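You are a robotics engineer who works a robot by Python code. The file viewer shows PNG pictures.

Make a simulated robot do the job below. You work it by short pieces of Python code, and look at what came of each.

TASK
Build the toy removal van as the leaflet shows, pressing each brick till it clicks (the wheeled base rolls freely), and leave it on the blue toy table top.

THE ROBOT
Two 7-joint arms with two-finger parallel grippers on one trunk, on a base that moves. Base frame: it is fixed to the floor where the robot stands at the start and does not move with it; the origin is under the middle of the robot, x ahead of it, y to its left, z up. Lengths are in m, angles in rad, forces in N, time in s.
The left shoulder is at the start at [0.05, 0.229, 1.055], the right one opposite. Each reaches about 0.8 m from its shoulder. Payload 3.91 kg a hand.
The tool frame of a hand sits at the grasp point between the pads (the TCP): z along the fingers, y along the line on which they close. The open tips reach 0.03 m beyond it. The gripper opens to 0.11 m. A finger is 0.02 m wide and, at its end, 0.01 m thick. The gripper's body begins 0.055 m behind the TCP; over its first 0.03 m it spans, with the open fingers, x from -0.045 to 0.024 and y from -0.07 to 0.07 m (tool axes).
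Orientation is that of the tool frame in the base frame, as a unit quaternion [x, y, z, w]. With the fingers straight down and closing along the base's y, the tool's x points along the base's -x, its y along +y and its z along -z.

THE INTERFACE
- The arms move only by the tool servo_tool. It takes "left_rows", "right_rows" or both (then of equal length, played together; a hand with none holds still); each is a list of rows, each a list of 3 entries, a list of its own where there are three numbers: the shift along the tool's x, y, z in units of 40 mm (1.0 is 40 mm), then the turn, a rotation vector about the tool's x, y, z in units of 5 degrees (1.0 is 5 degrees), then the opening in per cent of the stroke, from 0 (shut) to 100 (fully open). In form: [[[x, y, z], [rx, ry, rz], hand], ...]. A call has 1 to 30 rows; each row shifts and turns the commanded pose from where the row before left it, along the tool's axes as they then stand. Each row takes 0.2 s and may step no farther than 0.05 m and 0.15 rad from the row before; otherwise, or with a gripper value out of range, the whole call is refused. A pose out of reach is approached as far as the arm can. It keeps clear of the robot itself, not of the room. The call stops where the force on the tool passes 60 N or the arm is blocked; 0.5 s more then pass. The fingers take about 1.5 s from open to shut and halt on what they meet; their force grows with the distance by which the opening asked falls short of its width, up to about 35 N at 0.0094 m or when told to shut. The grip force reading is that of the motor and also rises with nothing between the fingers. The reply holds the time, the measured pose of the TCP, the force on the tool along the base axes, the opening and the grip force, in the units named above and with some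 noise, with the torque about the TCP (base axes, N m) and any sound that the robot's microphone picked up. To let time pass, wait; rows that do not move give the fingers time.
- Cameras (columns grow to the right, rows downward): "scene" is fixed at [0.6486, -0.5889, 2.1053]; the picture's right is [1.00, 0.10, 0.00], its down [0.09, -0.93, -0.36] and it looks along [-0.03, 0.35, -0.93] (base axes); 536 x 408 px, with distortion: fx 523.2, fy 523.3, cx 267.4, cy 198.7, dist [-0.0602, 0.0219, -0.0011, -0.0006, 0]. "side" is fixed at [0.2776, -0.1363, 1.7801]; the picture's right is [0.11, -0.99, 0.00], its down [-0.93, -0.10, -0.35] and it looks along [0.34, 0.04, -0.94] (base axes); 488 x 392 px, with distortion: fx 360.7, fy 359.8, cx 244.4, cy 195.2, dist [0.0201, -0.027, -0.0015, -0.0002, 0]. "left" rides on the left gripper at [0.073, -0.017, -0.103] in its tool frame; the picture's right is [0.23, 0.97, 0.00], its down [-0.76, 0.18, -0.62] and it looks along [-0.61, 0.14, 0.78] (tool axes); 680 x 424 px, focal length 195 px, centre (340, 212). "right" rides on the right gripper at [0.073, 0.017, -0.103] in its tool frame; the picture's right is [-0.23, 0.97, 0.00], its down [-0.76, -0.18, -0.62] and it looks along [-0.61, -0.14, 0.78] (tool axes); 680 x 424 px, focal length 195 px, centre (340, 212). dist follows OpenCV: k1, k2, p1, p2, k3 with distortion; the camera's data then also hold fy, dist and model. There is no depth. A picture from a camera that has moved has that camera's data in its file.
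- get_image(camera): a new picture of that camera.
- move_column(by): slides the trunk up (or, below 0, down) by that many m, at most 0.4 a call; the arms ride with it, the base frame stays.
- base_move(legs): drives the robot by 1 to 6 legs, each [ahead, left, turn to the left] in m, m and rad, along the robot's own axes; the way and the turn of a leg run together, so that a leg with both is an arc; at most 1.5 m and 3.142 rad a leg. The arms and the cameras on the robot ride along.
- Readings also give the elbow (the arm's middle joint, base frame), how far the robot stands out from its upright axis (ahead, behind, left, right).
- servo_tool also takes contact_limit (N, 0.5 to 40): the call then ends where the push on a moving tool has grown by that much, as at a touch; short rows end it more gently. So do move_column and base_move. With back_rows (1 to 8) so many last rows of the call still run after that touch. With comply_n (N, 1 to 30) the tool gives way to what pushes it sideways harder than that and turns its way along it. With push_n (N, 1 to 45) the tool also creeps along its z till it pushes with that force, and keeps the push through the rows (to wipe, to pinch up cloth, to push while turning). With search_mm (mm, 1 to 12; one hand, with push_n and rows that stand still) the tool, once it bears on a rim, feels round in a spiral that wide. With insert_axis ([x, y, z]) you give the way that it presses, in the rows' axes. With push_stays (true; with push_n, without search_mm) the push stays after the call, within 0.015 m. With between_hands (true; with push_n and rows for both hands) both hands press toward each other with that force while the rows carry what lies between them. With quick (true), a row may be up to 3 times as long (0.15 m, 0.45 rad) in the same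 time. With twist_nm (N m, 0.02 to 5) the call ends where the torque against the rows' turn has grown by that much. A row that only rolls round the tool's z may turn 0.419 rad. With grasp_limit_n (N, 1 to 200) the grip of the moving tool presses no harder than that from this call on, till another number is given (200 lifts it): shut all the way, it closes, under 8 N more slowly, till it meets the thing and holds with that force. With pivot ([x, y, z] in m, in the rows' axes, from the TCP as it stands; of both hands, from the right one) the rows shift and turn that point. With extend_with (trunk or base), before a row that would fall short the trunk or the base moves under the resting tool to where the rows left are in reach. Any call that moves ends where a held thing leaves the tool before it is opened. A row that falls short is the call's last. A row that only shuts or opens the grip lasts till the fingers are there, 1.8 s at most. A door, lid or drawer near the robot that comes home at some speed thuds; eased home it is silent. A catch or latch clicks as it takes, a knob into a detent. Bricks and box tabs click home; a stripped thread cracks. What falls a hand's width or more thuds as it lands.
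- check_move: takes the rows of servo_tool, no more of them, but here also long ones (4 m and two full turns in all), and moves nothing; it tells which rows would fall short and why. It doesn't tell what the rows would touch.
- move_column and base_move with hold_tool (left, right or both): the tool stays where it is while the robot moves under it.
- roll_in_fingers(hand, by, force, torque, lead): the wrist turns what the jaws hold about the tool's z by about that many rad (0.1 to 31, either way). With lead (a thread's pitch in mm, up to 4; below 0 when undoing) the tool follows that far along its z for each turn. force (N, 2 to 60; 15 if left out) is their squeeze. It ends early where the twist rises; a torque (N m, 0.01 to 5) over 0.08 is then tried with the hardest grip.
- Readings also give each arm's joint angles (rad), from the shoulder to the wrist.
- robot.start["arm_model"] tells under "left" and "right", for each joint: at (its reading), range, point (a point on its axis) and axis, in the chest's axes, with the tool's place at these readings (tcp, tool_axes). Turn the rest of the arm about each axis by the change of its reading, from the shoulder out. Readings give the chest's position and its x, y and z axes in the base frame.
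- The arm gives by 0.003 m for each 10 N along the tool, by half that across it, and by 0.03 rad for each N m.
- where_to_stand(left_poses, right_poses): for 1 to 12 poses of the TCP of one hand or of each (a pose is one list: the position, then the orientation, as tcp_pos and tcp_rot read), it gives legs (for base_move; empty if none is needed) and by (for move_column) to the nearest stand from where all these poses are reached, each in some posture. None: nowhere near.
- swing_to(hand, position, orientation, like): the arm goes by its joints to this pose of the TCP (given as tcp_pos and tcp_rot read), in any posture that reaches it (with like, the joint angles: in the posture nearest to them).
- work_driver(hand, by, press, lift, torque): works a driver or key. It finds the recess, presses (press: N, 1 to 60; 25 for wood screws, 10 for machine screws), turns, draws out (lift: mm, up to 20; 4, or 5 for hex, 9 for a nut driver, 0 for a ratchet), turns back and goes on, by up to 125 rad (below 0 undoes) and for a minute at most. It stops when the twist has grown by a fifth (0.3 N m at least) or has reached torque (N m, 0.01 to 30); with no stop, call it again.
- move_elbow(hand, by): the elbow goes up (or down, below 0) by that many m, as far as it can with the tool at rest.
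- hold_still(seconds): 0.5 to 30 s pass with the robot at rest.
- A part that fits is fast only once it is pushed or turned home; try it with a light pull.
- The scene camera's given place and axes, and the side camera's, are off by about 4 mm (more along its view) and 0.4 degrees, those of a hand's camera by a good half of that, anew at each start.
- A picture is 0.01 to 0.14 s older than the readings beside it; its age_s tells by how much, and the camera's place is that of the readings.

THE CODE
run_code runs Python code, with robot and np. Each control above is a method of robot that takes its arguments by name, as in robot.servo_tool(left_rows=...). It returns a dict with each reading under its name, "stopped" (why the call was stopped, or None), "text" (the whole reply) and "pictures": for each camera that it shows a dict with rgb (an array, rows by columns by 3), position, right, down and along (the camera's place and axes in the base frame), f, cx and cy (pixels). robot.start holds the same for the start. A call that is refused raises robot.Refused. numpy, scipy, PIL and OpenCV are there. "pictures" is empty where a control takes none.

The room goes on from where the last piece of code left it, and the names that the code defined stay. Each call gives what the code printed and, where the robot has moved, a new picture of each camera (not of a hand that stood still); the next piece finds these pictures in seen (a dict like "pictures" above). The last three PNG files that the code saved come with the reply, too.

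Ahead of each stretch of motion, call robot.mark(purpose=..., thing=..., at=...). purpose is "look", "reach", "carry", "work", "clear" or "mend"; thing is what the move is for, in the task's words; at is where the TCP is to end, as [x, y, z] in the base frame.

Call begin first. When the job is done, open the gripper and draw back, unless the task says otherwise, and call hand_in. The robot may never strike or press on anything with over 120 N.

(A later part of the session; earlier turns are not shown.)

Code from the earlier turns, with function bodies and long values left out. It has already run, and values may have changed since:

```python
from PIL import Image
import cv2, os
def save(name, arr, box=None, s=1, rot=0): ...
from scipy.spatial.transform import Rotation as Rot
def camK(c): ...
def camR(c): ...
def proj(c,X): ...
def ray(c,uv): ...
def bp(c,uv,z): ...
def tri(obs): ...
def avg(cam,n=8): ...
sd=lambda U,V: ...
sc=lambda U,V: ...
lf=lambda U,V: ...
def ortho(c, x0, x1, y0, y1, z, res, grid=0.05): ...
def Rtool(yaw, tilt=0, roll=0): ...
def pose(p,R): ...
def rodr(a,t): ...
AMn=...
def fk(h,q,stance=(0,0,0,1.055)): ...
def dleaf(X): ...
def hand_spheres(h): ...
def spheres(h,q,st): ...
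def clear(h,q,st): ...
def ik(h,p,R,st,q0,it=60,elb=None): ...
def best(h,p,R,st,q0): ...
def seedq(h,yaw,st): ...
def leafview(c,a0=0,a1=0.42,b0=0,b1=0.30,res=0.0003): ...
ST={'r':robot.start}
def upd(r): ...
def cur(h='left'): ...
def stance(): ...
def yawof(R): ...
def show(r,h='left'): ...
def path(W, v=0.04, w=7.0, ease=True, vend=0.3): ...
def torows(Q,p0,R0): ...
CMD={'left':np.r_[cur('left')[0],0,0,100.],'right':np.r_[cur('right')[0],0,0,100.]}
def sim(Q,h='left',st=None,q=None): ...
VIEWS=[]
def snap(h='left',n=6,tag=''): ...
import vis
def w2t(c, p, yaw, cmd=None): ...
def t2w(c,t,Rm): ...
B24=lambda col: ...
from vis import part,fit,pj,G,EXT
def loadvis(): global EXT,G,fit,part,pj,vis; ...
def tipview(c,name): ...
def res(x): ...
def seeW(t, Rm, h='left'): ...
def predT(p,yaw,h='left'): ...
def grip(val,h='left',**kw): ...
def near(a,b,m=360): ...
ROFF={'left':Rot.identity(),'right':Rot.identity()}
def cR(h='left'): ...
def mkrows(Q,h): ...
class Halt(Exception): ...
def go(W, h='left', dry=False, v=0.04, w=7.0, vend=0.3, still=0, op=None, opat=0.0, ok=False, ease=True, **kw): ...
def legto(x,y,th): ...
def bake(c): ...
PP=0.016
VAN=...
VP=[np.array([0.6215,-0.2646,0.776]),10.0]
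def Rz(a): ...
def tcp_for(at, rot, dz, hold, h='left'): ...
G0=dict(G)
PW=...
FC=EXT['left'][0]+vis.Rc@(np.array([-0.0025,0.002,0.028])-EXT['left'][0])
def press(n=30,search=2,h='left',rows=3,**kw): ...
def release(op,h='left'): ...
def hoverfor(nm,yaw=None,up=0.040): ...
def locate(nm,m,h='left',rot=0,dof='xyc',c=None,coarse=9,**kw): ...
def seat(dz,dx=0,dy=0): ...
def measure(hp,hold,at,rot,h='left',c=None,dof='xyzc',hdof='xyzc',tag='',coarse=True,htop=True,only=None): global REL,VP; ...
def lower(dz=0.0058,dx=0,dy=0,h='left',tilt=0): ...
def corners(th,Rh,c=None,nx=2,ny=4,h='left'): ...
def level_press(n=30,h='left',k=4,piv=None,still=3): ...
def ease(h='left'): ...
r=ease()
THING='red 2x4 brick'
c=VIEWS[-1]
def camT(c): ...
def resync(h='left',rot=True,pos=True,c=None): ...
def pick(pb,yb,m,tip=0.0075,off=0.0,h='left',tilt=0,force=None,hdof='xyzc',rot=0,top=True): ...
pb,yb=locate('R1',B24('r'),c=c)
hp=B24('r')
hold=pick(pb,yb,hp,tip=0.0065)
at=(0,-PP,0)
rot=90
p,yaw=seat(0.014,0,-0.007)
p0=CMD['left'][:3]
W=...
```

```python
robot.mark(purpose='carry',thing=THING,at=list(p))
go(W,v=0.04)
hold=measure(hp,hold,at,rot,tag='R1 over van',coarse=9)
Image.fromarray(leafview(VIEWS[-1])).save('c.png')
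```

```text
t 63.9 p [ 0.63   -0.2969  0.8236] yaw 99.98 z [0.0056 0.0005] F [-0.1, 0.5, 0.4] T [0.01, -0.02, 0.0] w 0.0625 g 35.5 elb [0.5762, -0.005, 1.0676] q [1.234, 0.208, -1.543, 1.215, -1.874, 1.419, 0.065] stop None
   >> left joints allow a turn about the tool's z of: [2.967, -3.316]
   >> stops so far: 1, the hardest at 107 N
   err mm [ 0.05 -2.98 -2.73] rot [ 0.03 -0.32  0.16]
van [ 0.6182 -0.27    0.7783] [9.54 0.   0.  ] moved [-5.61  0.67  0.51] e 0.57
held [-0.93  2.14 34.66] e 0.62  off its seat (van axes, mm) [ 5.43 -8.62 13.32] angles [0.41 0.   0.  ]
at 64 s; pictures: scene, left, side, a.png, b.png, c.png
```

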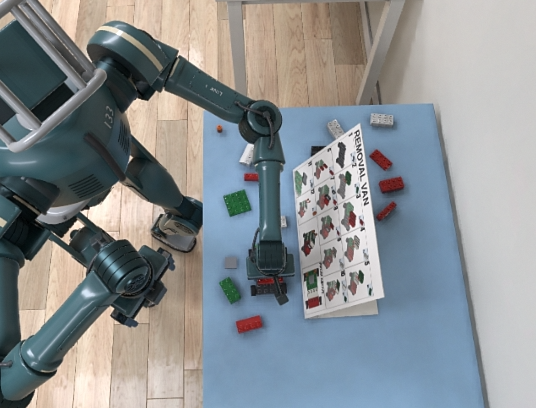

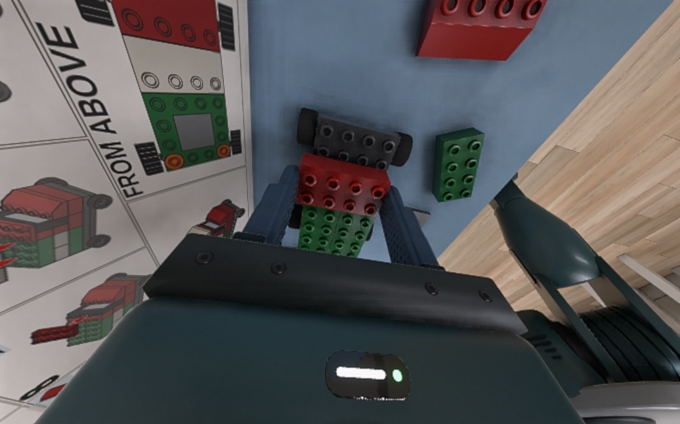

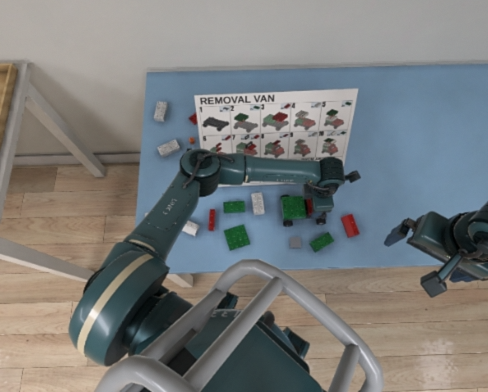

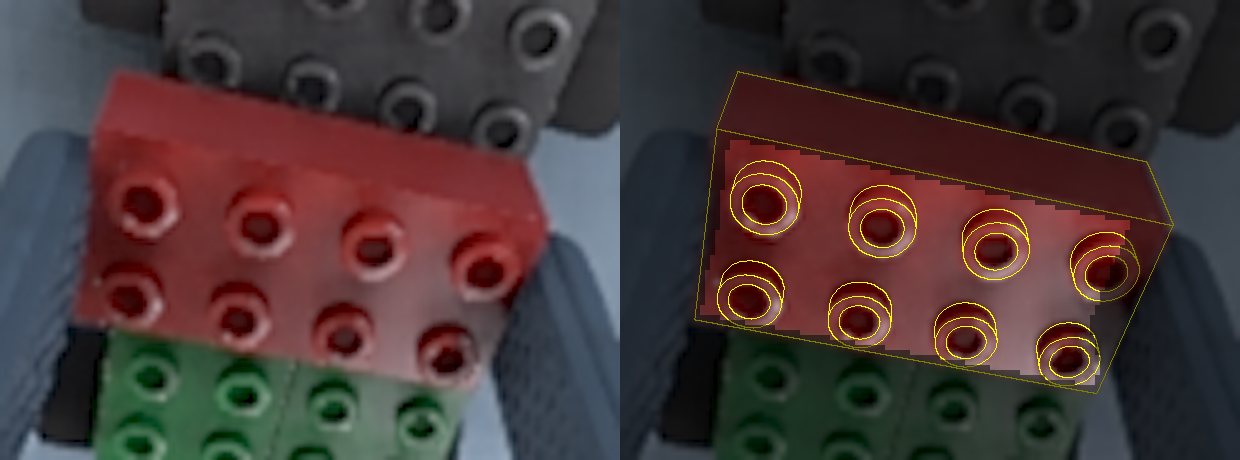

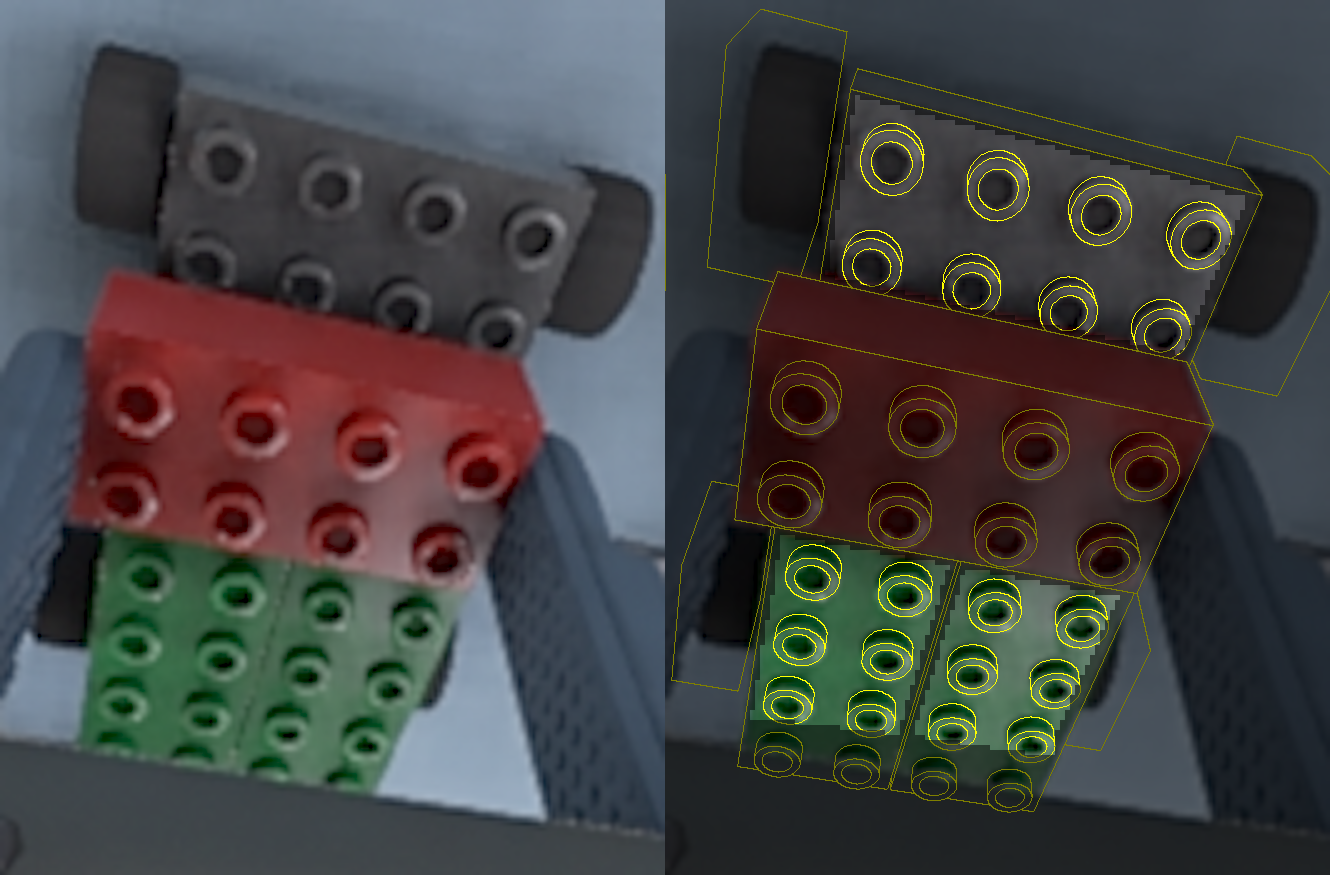

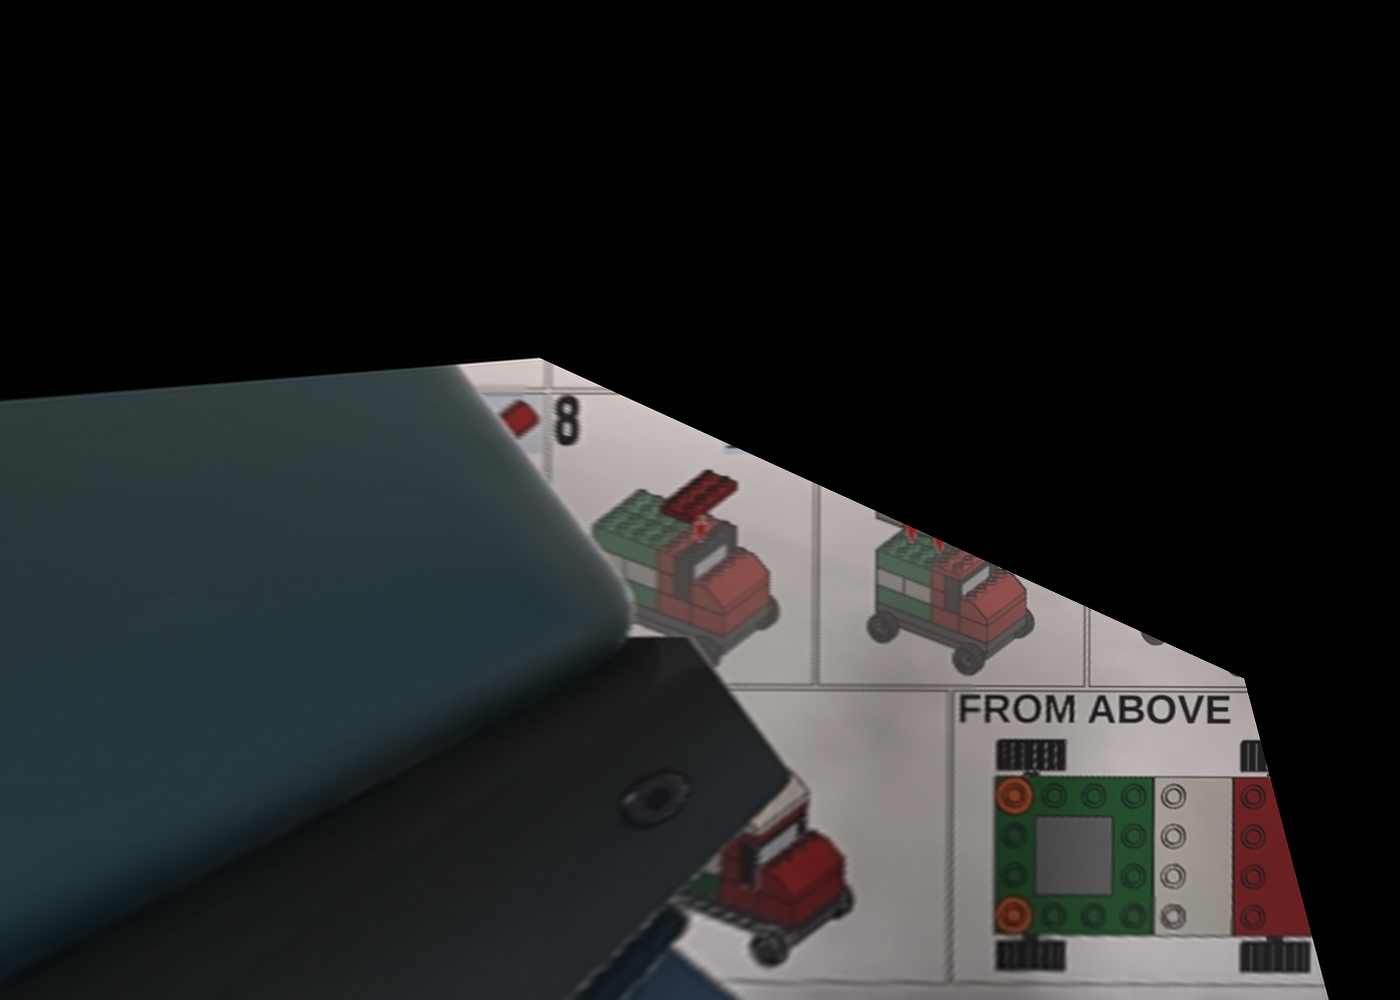

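```python
s=open('vis.py').read()
s=s.replace("def pj(X","EXT['left'][0]=EXT['left'][0]-np.array([-0.0016,0.0019,0])\ndef pj(X")
s=s.replace("V=[[x*(0.010+grow)-0.0018,s*(w/2+0.001+d)+0.002,z]","V=[[x*(0.010+grow),s*(w/2+0.001+d),z]")
open('vis.py','w').write(s); loadvis(); G.update(G0)
def camT(c):
    h=c['hand']; M=EXT[h][1]@vis.Rc if h=='left' else EXT[h][1]
    Rw=camR(c).T@M; return np.array(c['position'])-Rw@np.array([0.073,-0.017 if h=='left' else 0.017,-0.103]),Rot.from_matrix(Rw)
sh=np.array([-0.0016,0.0019,0]); FC=np.array([0,0,0.0285]); hold=(hold[0]-sh,hold[1]); VP[0]=VP[0]-cR().apply(sh)
for k in PW: PW[k]=(PW[k][0]-0.0016,PW[k][1]-0.0019,PW[k][2])
hold=measure(hp,hold,at,rot,c=VIEWS[-1],coarse=False)
p1,yaw=seat(0.0085,0,-0.002); p2,_=seat(0.0058,0,0.0005)
robot.mark(purpose='carry',thing=THING,at=list(p2))
go([(*p1,yaw),(*p2,yaw)],v=0.003,contact_limit=4,ease=False)
hold=measure(hp,hold,at,rot,tag='R1 low',coarse=4)
```

```text
van [ 0.6204 -0.2712  0.7784] [9.55 0.   0.  ] moved [-0.    0.01  0.  ] e 0.57
held [ 0.61  0.24 34.75] e 0.62  off its seat (van axes, mm) [ 5.42 -8.58 13.22] angles [0.38 0.   0.  ]
t 65.3 p [ 0.6229 -0.2868  0.8134] yaw 99.49 z [0.0054 0.0033] F [0.4, 0.8, -0.5] T [-0.01, 0.01, -0.03] w 0.0625 g 35.0 elb [0.5792, 0.0049, 1.0605] q [1.216, 0.239, -1.555, 1.267, -1.888, 1.407, 0.082] stop None
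   >> left joints allow a turn about the tool's z of: [2.967, -3.316]
   >> stops so far: 1, the hardest at 107 N
   err mm [-0.2  -0.93 -5.5 ] rot [ 0.19 -0.31  0.05]
van [ 0.6204 -0.2711  0.7798] [9.7 0.  0. ] moved [0.02 0.14 1.44] e 0.59
held [ 0.61  0.24 34.77] e 0.61  off its seat (van axes, mm) [-0.08  0.37  4.34] angles [-0.16  0.    0.  ]
at 65 s; pictures: scene, left, side, a.png, b.png
```

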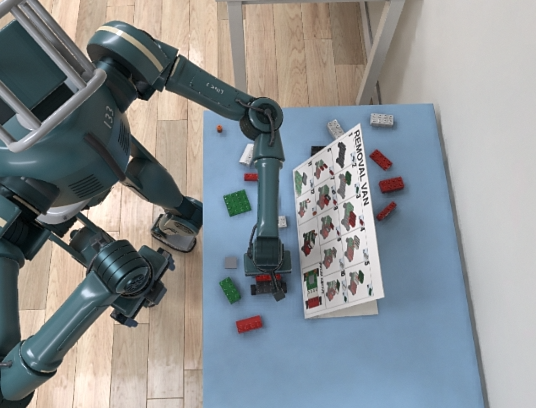

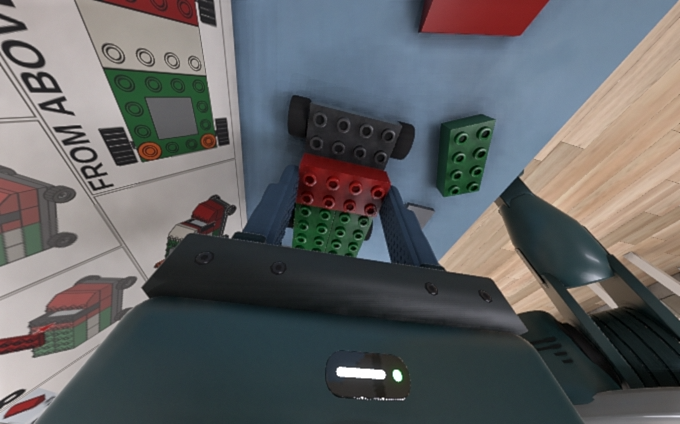

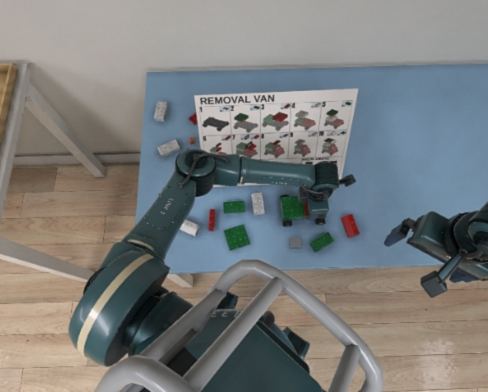

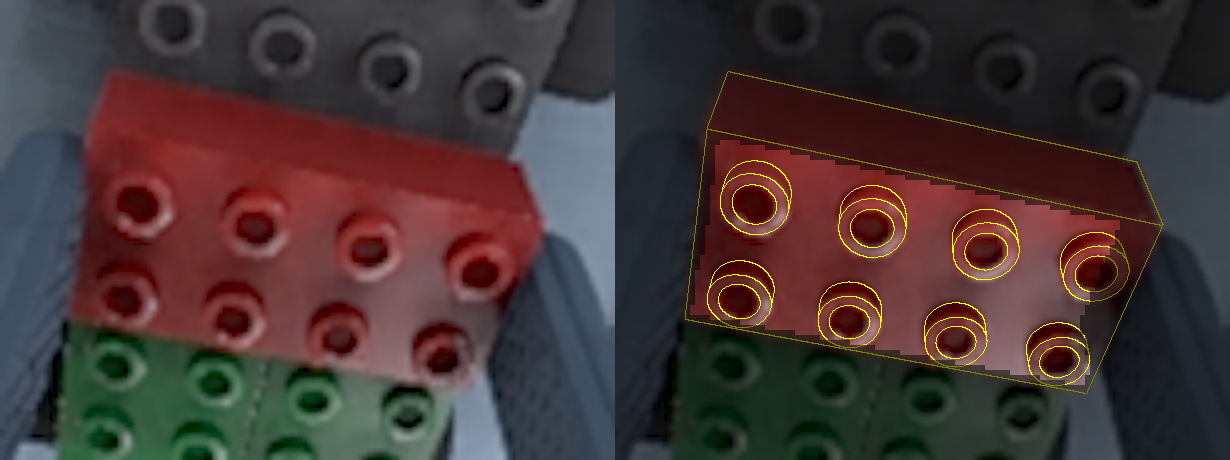

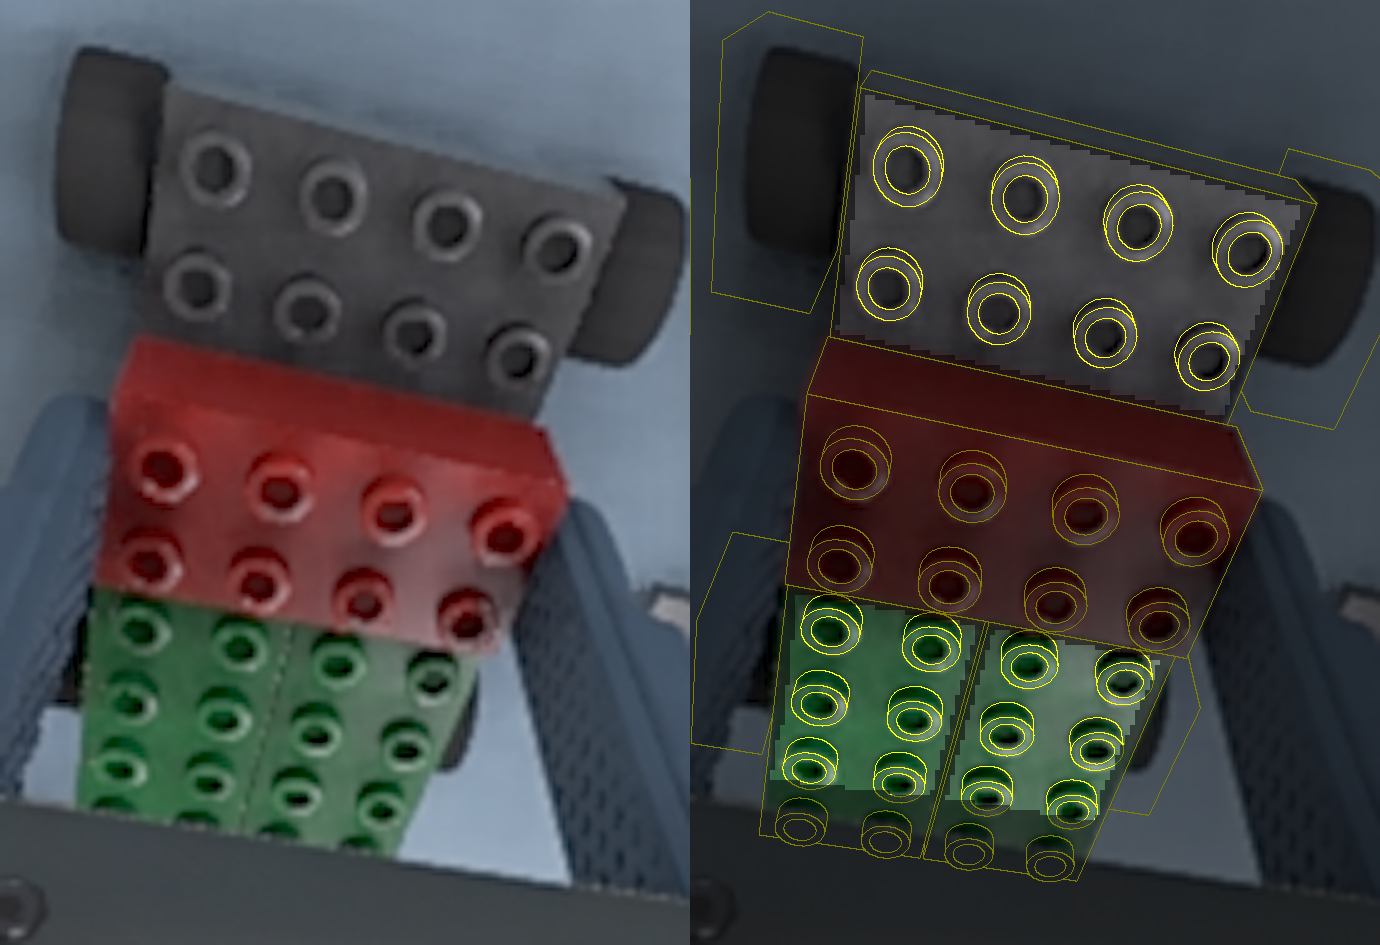

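```python
robot.mark(purpose='work',thing=THING,at=list(cur()[0]-[0,0,0.0044]))
r=press(30,0,rows=4)
clicked='click' in r['text']
h2=measure(hp,hold,at,rot,tag='R1 pressed',coarse=5)
```

```text
t 66.4 p [ 0.6231 -0.2884  0.8099] yaw 99.66 z [ 0.0048 -0.0067] F [-0.9, 1.0, 22.5] T [0.05, 0.0, 0.07] w 0.0625 g 35.0 elb [0.5757, 0.0023, 1.0571] q [1.208, 0.227, -1.553, 1.239, -1.888, 1.391, 0.068] stop None
   >> left joints allow a turn about the tool's z of: [2.967, -3.316]
   >> heard: click
   >> stops so far: 1, the hardest at 107 N
   moved mm [ 0.2 -1.6 -3.5] [-0.52, -0.19, 14.41]
van [ 0.6205 -0.2725  0.7808] [9.6 0.  0. ] moved [ 0.1  -1.46  1.03] e 0.59
held [ 0.68  0.24 34.6 ] e 0.60  off its seat (van axes, mm) [ 0.02  0.14 -0.02] angles [0.01 0.   0.  ]
at 66 s; pictures: scene, left, side, a.png, b.png
```

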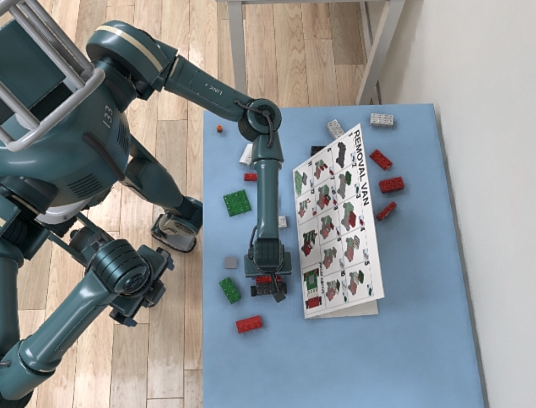

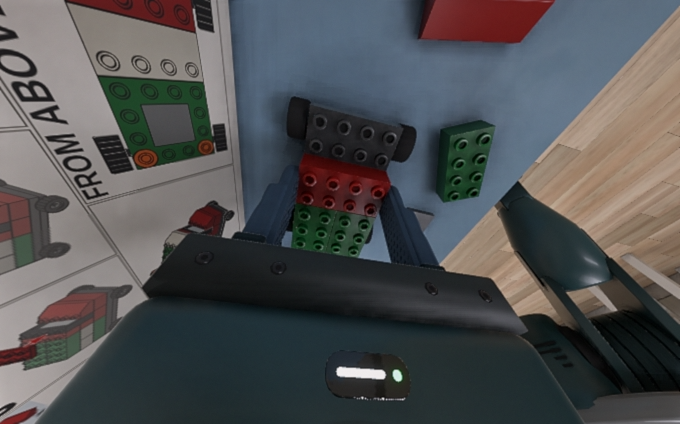

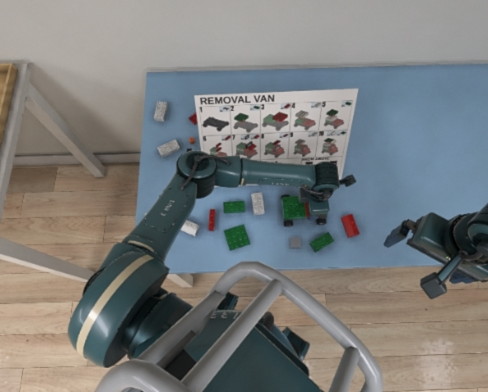

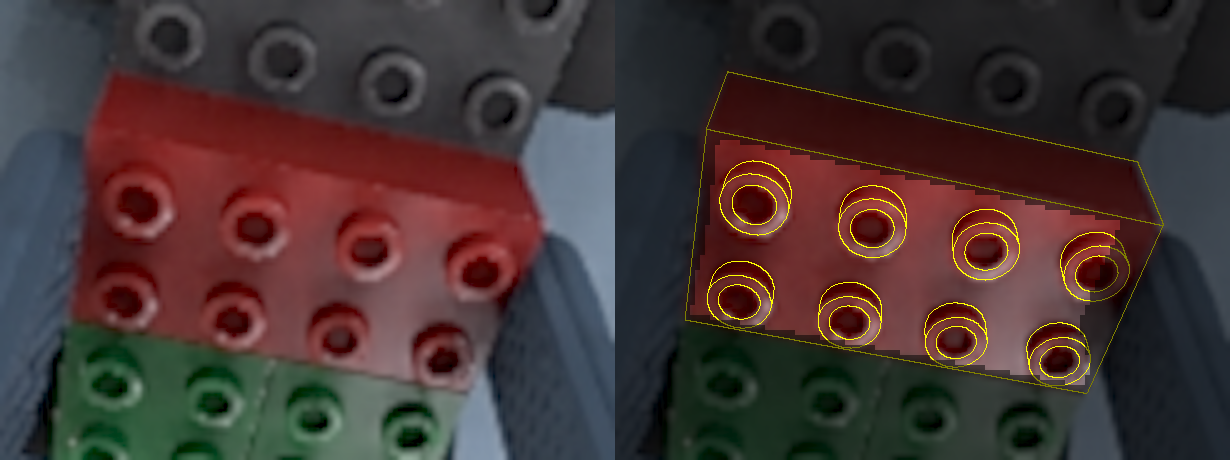

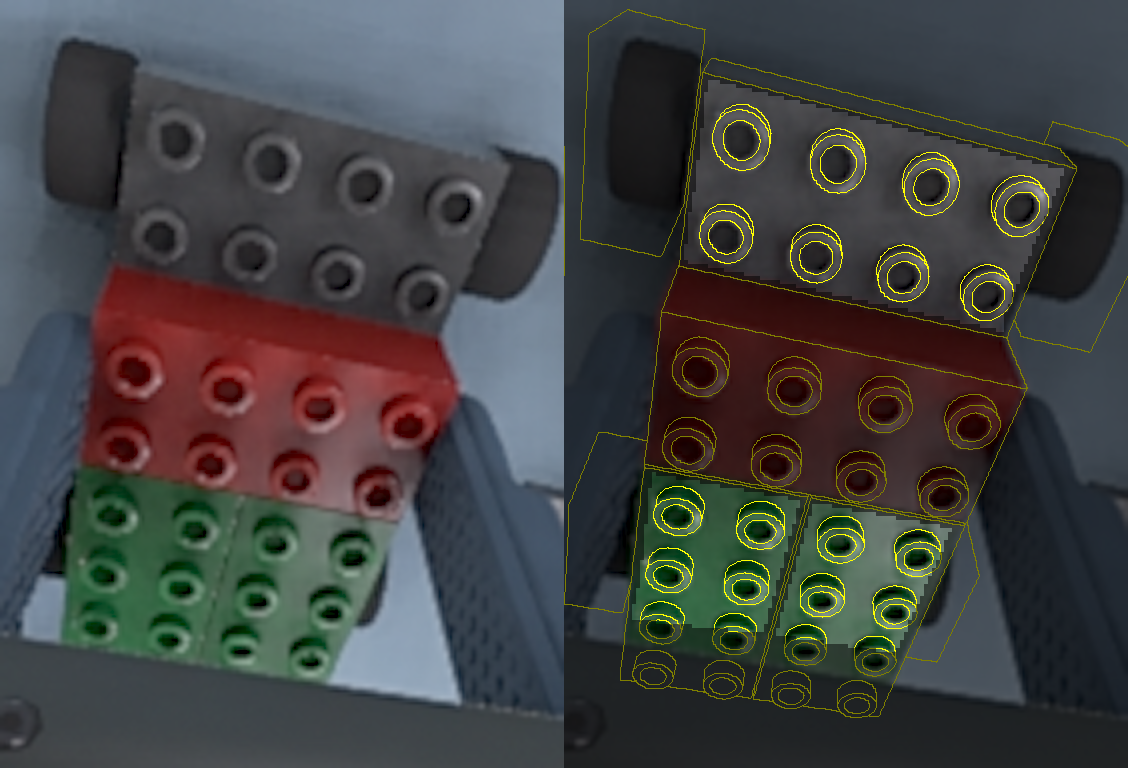

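```python
def ease(h='left'):
    robot.mark(purpose='clear',thing=THING,at=list(cur(h)[0]))
    return press(1,0,h,rows=2)
VAN.append(part('brick',2,4,1,'r',at,rot))
ease(); 
if abs(ST['r']['left_wrist_force'][2])<8:
    release(70)
x0,y0,th0=ST['r']['robot x, y, heading']
def ws(poses):
    r=robot.where_to_stand(left_poses=poses)
    if r.get('legs') is None: return None
    x,y,th=x0,y0,th0
    for a,l,t in r['legs']:
        x+=a*np.cos(th)-l*np.sin(th); y+=a*np.sin(th)+l*np.cos(th); th+=t
    edge=0.383+(0.193-y)*0.105
    return np.round([x,y,np.degrees(th),r['by'],edge-x],3)
for y in (0.1,0.0,-0.1,-0.3):
  for x in (0.92,0.96,1.0,1.03):
    print(x,y,ws([pose((x,y,1.05),Rtool(102))]))
```

```text
t 67.2 p [ 0.6231 -0.2865  0.8087] yaw 99.66 z [ 0.0046 -0.0039] F [-0.6, -0.2, 2.7] T [-0.13, -0.07, 0.03] w 0.0625 g 34.9 elb [0.5765, 0.0032, 1.0571] q [1.21, 0.237, -1.555, 1.257, -1.888, 1.396, 0.077] stop None
   >> left joints allow a turn about the tool's z of: [2.967, -3.316]
   >> stops so far: 1, the hardest at 107 N
   moved mm [ 0.   1.9 -1.2] [-0.99, -0.61, 9.39]
t 67.8 p [ 0.6231 -0.2861  0.8072] yaw 99.49 z [0.0024 0.0059] F [-0.3, -0.5, 0.1] T [0.01, 0.02, 0.01] w 0.0773 g 0.0 elb [0.5773, 0.0059, 1.0574] q [1.208, 0.234, -1.559, 1.251, -1.89, 1.4, 0.075] stop None
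   >> left joints allow a turn about the tool's z of: [2.967, -3.316]
   >> stops so far: 1, the hardest at 107 N
0.92 0.1 [  0.152  -0.108 -54.889   0.      0.262]
0.96 0.1 [  0.74    0.446 -84.855   0.     -0.383]
1.0 0.1 [  0.74    0.446 -84.855   0.     -0.383]
1.03 0.1 [  0.74    0.446 -84.855   0.     -0.383]
0.92 0.0 [  0.152  -0.108 -54.889   0.      0.262]
0.96 0.0 [  0.74    0.446 -84.855   0.     -0.383]
1.0 0.0 [  0.74    0.446 -84.855   0.     -0.383]
1.03 0.0 [  0.74    0.446 -84.855   0.     -0.383]
0.92 -0.1 [  0.22   -0.14  -84.855  -0.1     0.198]
0.96 -0.1 [  0.22   -0.14  -84.855  -0.1     0.198]
1.0 -0.1 [  0.22   -0.14  -84.855  -0.1     0.198]
1.03 -0.1 [  0.74    0.446 -84.855   0.     -0.383]
0.92 -0.3 [  0.225  -0.307 -84.855   0.      0.21 ]
0.96 -0.3 [  0.225  -0.307 -84.855   0.      0.21 ]
1.0 -0.3 [  0.225  -0.307 -84.855   0.      0.21 ]
1.03 -0.3 [  0.225  -0.307 -84.855   0.      0.21 ]
at 68 s; pictures: scene, left, side
```

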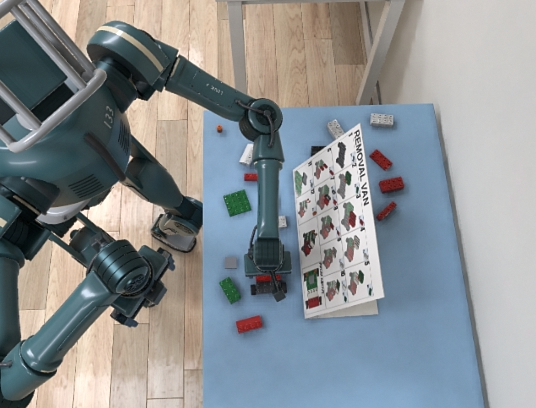

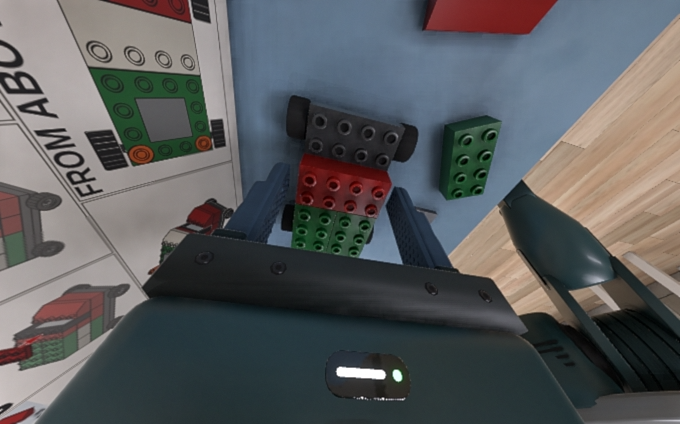

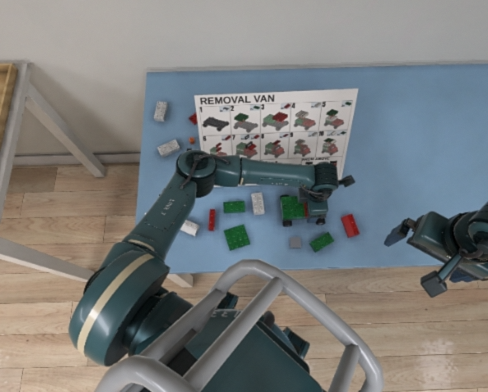

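```python
cs=[avg('scene',2),snap(tag='R1 released'),[v for v in VIEWS if v['tag']=='R1 hover'][0],[v for v in VIEWS if v['tag']=='G3 hover'][0]]
def ortho2(c,z=0.745):
    im=ortho(c,-0.1,0.5,-0.4,0.3,z,0.0011)
    im=(255*(im/255)**0.7).astype(np.uint8)
    px=lambda x,y:(int((0.3-y)/0.0011),int((0.5-x)/0.0011))
    cv2.circle(im,px(x0,y0),4,(255,0,0),-1); cv2.line(im,px(x0,y0),px(x0+.2*np.cos(th0),y0+.2*np.sin(th0)),(255,0,0),1); cv2.line(im,px(x0,y0),px(x0-.2*np.sin(th0),y0+.2*np.cos(th0)),(0,255,0),1)
    return im
ims=[ortho2(c) for c in cs]
Image.fromarray(np.vstack([np.hstack(ims[:2]),np.hstack(ims[2:])])).save('a.png')
save('b.png',(255*(cs[0]['rgb']/255)**.7).astype(np.uint8),(30,40,260,300),5)
save('c.png',(255*(cs[2]['rgb']/255)**.6).astype(np.uint8),(440,130,680,424),4)
```

```text
at 68 s; pictures: a.png, b.png, c.png
```

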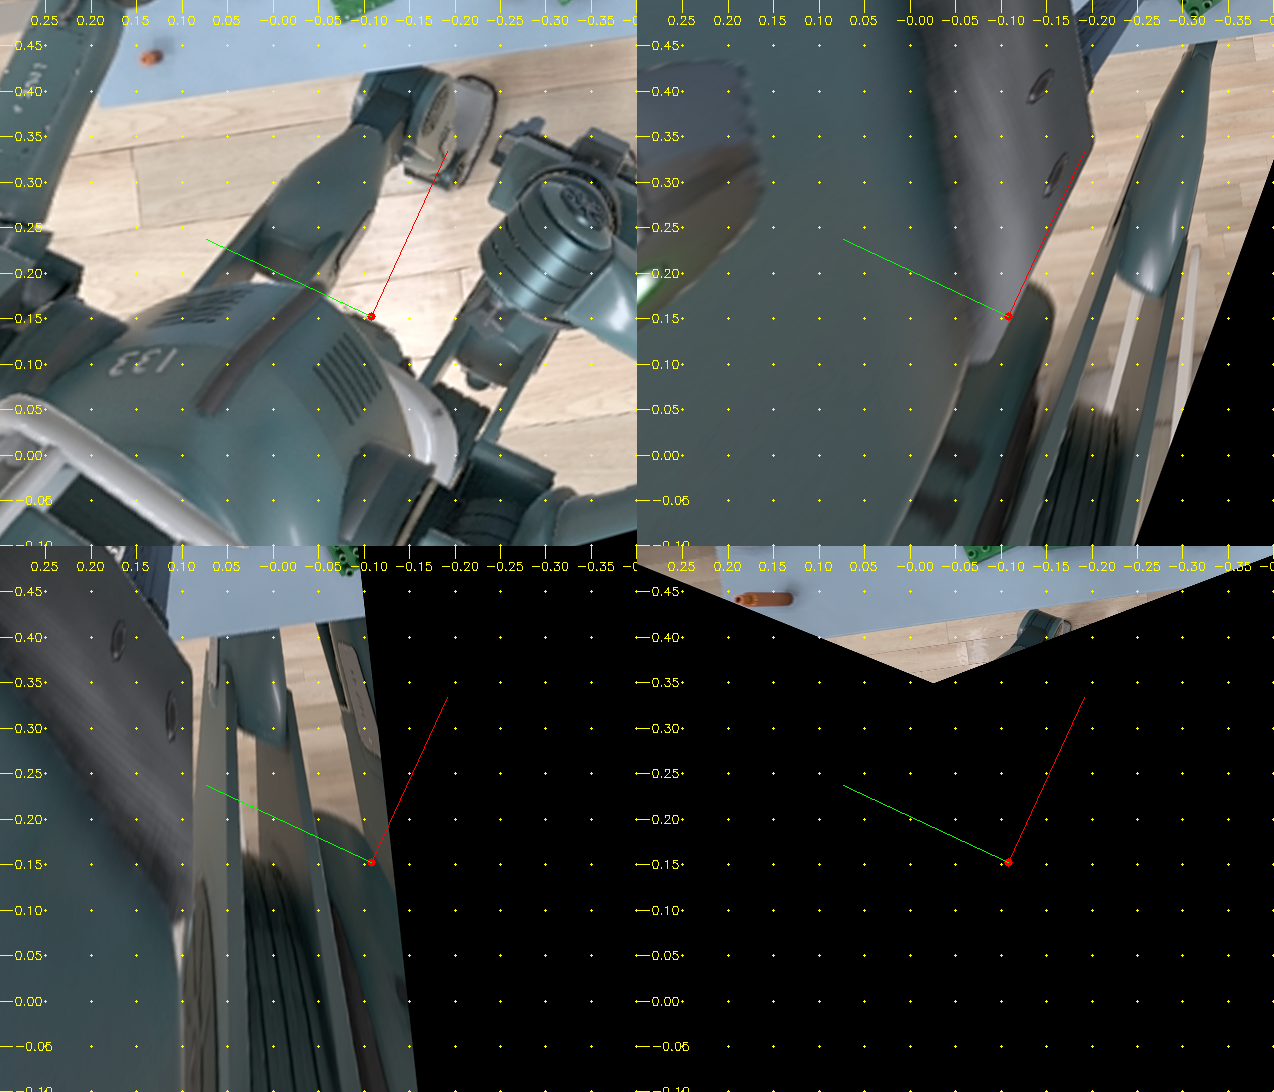

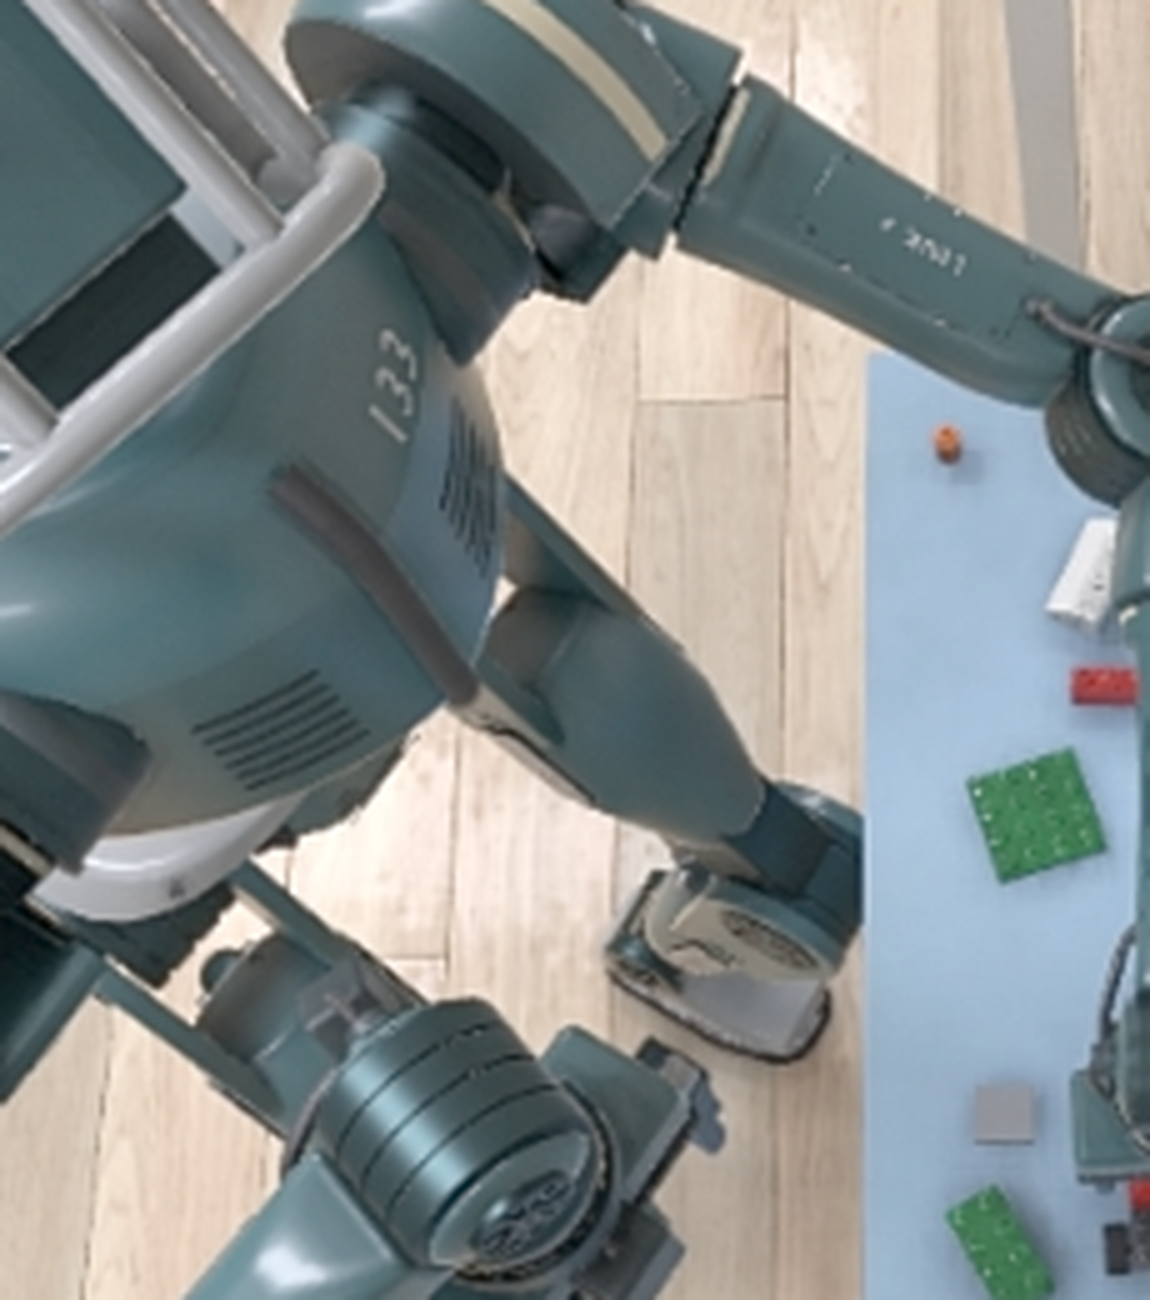

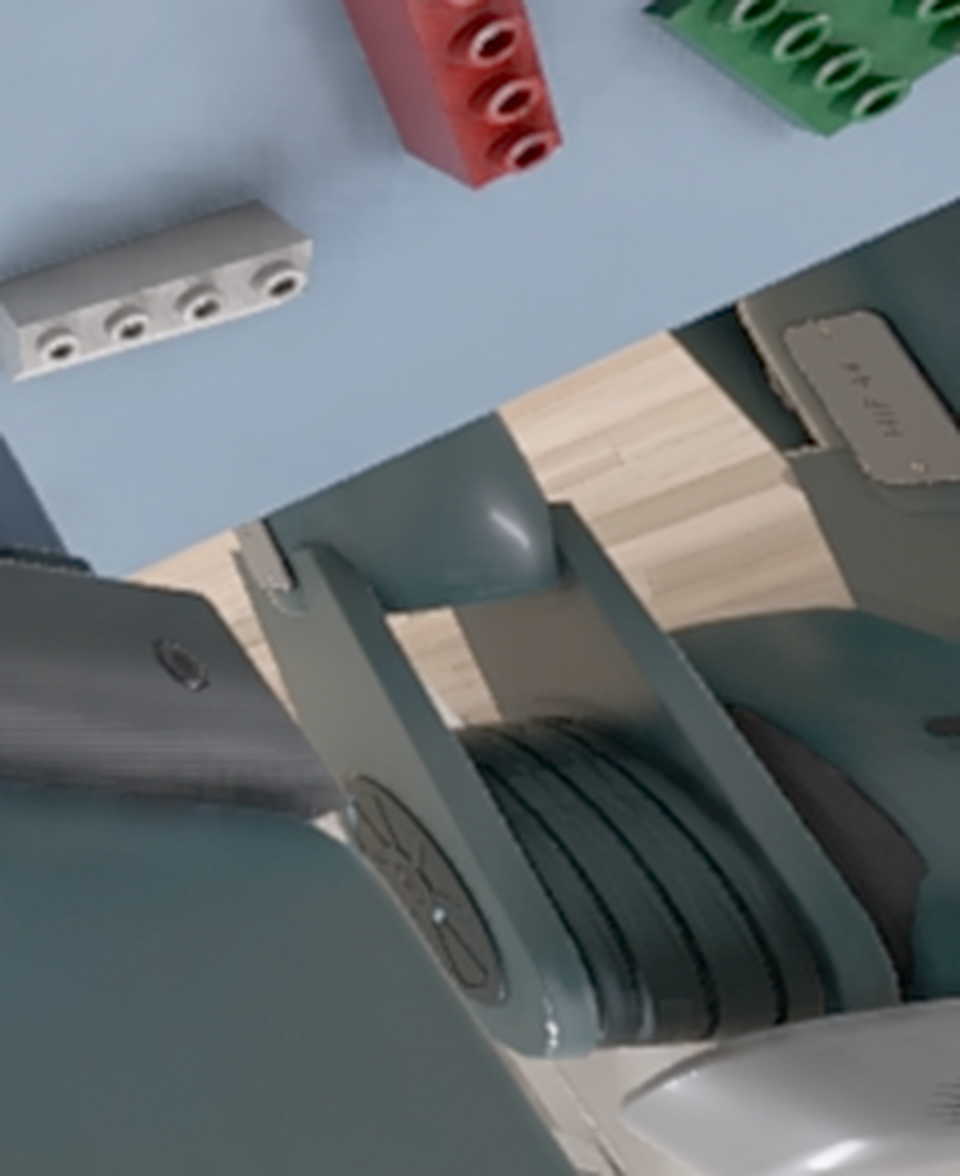

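```python
def standfor(y,hd,z,marg=0.028):
    n=np.radians(6-hd); ext=0.0*np.cos(n)+0.175*np.sin(n)
    return (0.383+(0.193-y)*0.105-ext-marg,y,np.radians(hd),z)
qc=np.array(ST['r']['left_joint angles'])
def bestq(p,yaw,tilt,st,q0=None):
    if q0 is None:
        q0=qc.copy(); az=np.degrees(np.arctan2(p[1]-st[1]-0.13,p[0]-st[0]-0.2)); q0[6]=np.clip(np.radians(yaw-az+25-180),-2.9,2.9); q0[1]=1.2
    R=Rtool(yaw,tilt); return best('left',np.array(p)-R.apply(FC),R,st,q0)
def mg(q):
    m=np.minimum(q-AMn['left']['rng'][:,0],AMn['left']['rng'][:,1]-q); return 'j%d %.2f'%(m.argmin()+1,m.min())
for hd in (-35,-45,-55):
  for y in (0.0,-0.06):
    for z in (1.1,1.165,1.22):
        st=standfor(y,hd,z); s='%s '%np.round(st,3)
        for nm,p,yaw,tl in [('R2',(0.945,0.008,0.749),102,0),('r2',(0.931,-0.072,0.749),135,0),('r2',(0.931,-0.072,0.749),135,-10),('r2',(0.931,-0.072,0.749),135,10)]:
            b=bestq(p,yaw,tl,st); s+=' %s/%d:'%(nm,tl)+('--' if b is None else '%.3f(%s)'%(b[0],mg(b[1])))
        print(s)
```

```text
[ 0.26   0.    -0.611  1.1  ]  R2/0:0.036(j6 0.53) r2/0:0.009(j3 0.02) r2/-10:-0.009(j3 0.02) r2/10:0.005(j3 0.02)
[ 0.26   0.    -0.611  1.165]  R2/0:0.032(j3 0.02) r2/0:0.010(j3 0.02) r2/-10:-- r2/10:0.008(j3 0.02)
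[ 0.26   0.    -0.611  1.22 ]  R2/0:0.029(j3 0.02) r2/0:0.001(j3 0.02) r2/-10:-- r2/10:0.006(j3 0.02)
[ 0.267 -0.06  -0.611  1.1  ]  R2/0:0.031(j3 0.02) r2/0:0.016(j3 0.02) r2/-10:0.014(j3 0.02) r2/10:0.007(j3 0.02)
[ 0.267 -0.06  -0.611  1.165]  R2/0:0.036(j3 0.02) r2/0:0.021(j3 0.02) r2/-10:0.014(j3 0.02) r2/10:0.012(j3 0.02)
[ 0.267 -0.06  -0.611  1.22 ]  R2/0:0.037(j3 0.02) r2/0:0.020(j3 0.02) r2/-10:-0.008(j3 0.02) r2/10:0.013(j3 0.02)
[ 0.239  0.    -0.785  1.1  ]  R2/0:0.034(j6 0.46) r2/0:0.014(j3 0.02) r2/-10:0.006(j3 0.02) r2/10:0.006(j3 0.02)
[ 0.239  0.    -0.785  1.165]  R2/0:0.035(j3 0.02) r2/0:0.017(j3 0.02) r2/-10:0.003(j3 0.02) r2/10:0.011(j3 0.02)
[ 0.239  0.    -0.785  1.22 ]  R2/0:0.035(j3 0.02) r2/0:0.015(j3 0.02) r2/-10:-- r2/10:0.011(j3 0.02)
[ 0.246 -0.06  -0.785  1.1  ]  R2/0:0.028(j3 0.02) r2/0:0.016(j3 0.02) r2/-10:0.018(j3 0.02) r2/10:0.005(j3 0.02)
[ 0.246 -0.06  -0.785  1.165]  R2/0:0.036(j3 0.02) r2/0:0.024(j3 0.02) r2/-10:0.023(j3 0.02) r2/10:0.012(j3 0.02)
[ 0.246 -0.06  -0.785  1.22 ]  R2/0:0.040(j3 0.02) r2/0:0.024(j3 0.02) r2/-10:0.018(j3 0.02) r2/10:0.014(j3 0.02)
[ 0.222  0.    -0.96   1.1  ]  R2/0:0.029(j6 0.54) r2/0:0.014(j3 0.02) r2/-10:0.013(j3 0.02) r2/10:0.003(j3 0.02)
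[ 0.222  0.    -0.96   1.165]  R2/0:0.035(j3 0.02) r2/0:0.021(j3 0.02) r2/-10:0.016(j3 0.02) r2/10:0.011(j3 0.02)
[ 0.222  0.    -0.96   1.22 ]  R2/0:0.038(j3 0.02) r2/0:0.020(j3 0.02) r2/-10:0.002(j3 0.02) r2/10:0.013(j3 0.02)
[ 0.229 -0.06  -0.96   1.1  ]  R2/0:0.020(j3 0.02) r2/0:0.011(j3 0.02) r2/-10:0.018(j3 0.02) r2/10:-0.005(j3 0.02)
[ 0.229 -0.06  -0.96   1.165]  R2/0:0.033(j3 0.02) r2/0:0.023(j3 0.02) r2/-10:0.027(j3 0.02) r2/10:0.010(j3 0.02)
[ 0.229 -0.06  -0.96   1.22 ]  R2/0:0.040(j3 0.02) r2/0:0.026(j3 0.02) r2/-10:0.025(j3 0.02) r2/10:0.014(j3 0.02)
at 68 s; pictures: none, as the robot has not moved
```

```python
THING='red 2x4 brick'
robot.mark(purpose='clear',thing=THING,at=list(cur()[0]+[0,0,0.045]))
r=upd(robot.move_column(by=0.045)); show(r)
robot.mark(purpose='reach',thing='red 2x4 brick behind the leaflet',at=[0.627,-0.389,0.852])
if not r['stopped']:
    r=upd(robot.base_move(legs=[legto(0.243,-0.06,np.radians(-45))])); show(r); print(r['robot x, y, heading'],r['chest position'],r['right_tcp_pos'])
c=snap(tag='F'); resync(c=c)
```

```text
t 69.0 p [ 0.6229 -0.2863  0.8525] yaw 99.49 z [0.0024 0.0059] F [-0.4, -0.5, 0.1] T [0.0, 0.03, 0.0] w 0.0773 g 0.0 elb [0.5803, 0.0034, 1.1007] q [1.216, 0.234, -1.562, 1.257, -1.881, 1.403, 0.079] stop None
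   >> stops so far: 1, the hardest at 107 N
t 71.8 p [ 0.6251 -0.3054  0.8533] yaw 95.68 z [0.0039 0.0073] F [0.2, -0.4, -0.5] T [0.0, -0.01, 0.0] w 0.0773 g 0.0 elb [0.6025, -0.0109, 1.1024] q [1.216, 0.234, -1.562, 1.257, -1.881, 1.403, 0.079] stop stopped in leg 1: the robot was blocked (the scanner: something stands in the base's way); the commanded pose is now the measured one
   >> stops so far: 2, the hardest at 107 N
   >> stopped in leg 1: the robot was blocked (the scanner: something stands in the base's way); the commanded pose is now the measured one
[0.1715, -0.0979, -0.506] [0.1695, -0.096, 1.2063] [0.4152, -0.4341, 1.2231]
at 72 s; pictures: scene, right, left, side
```

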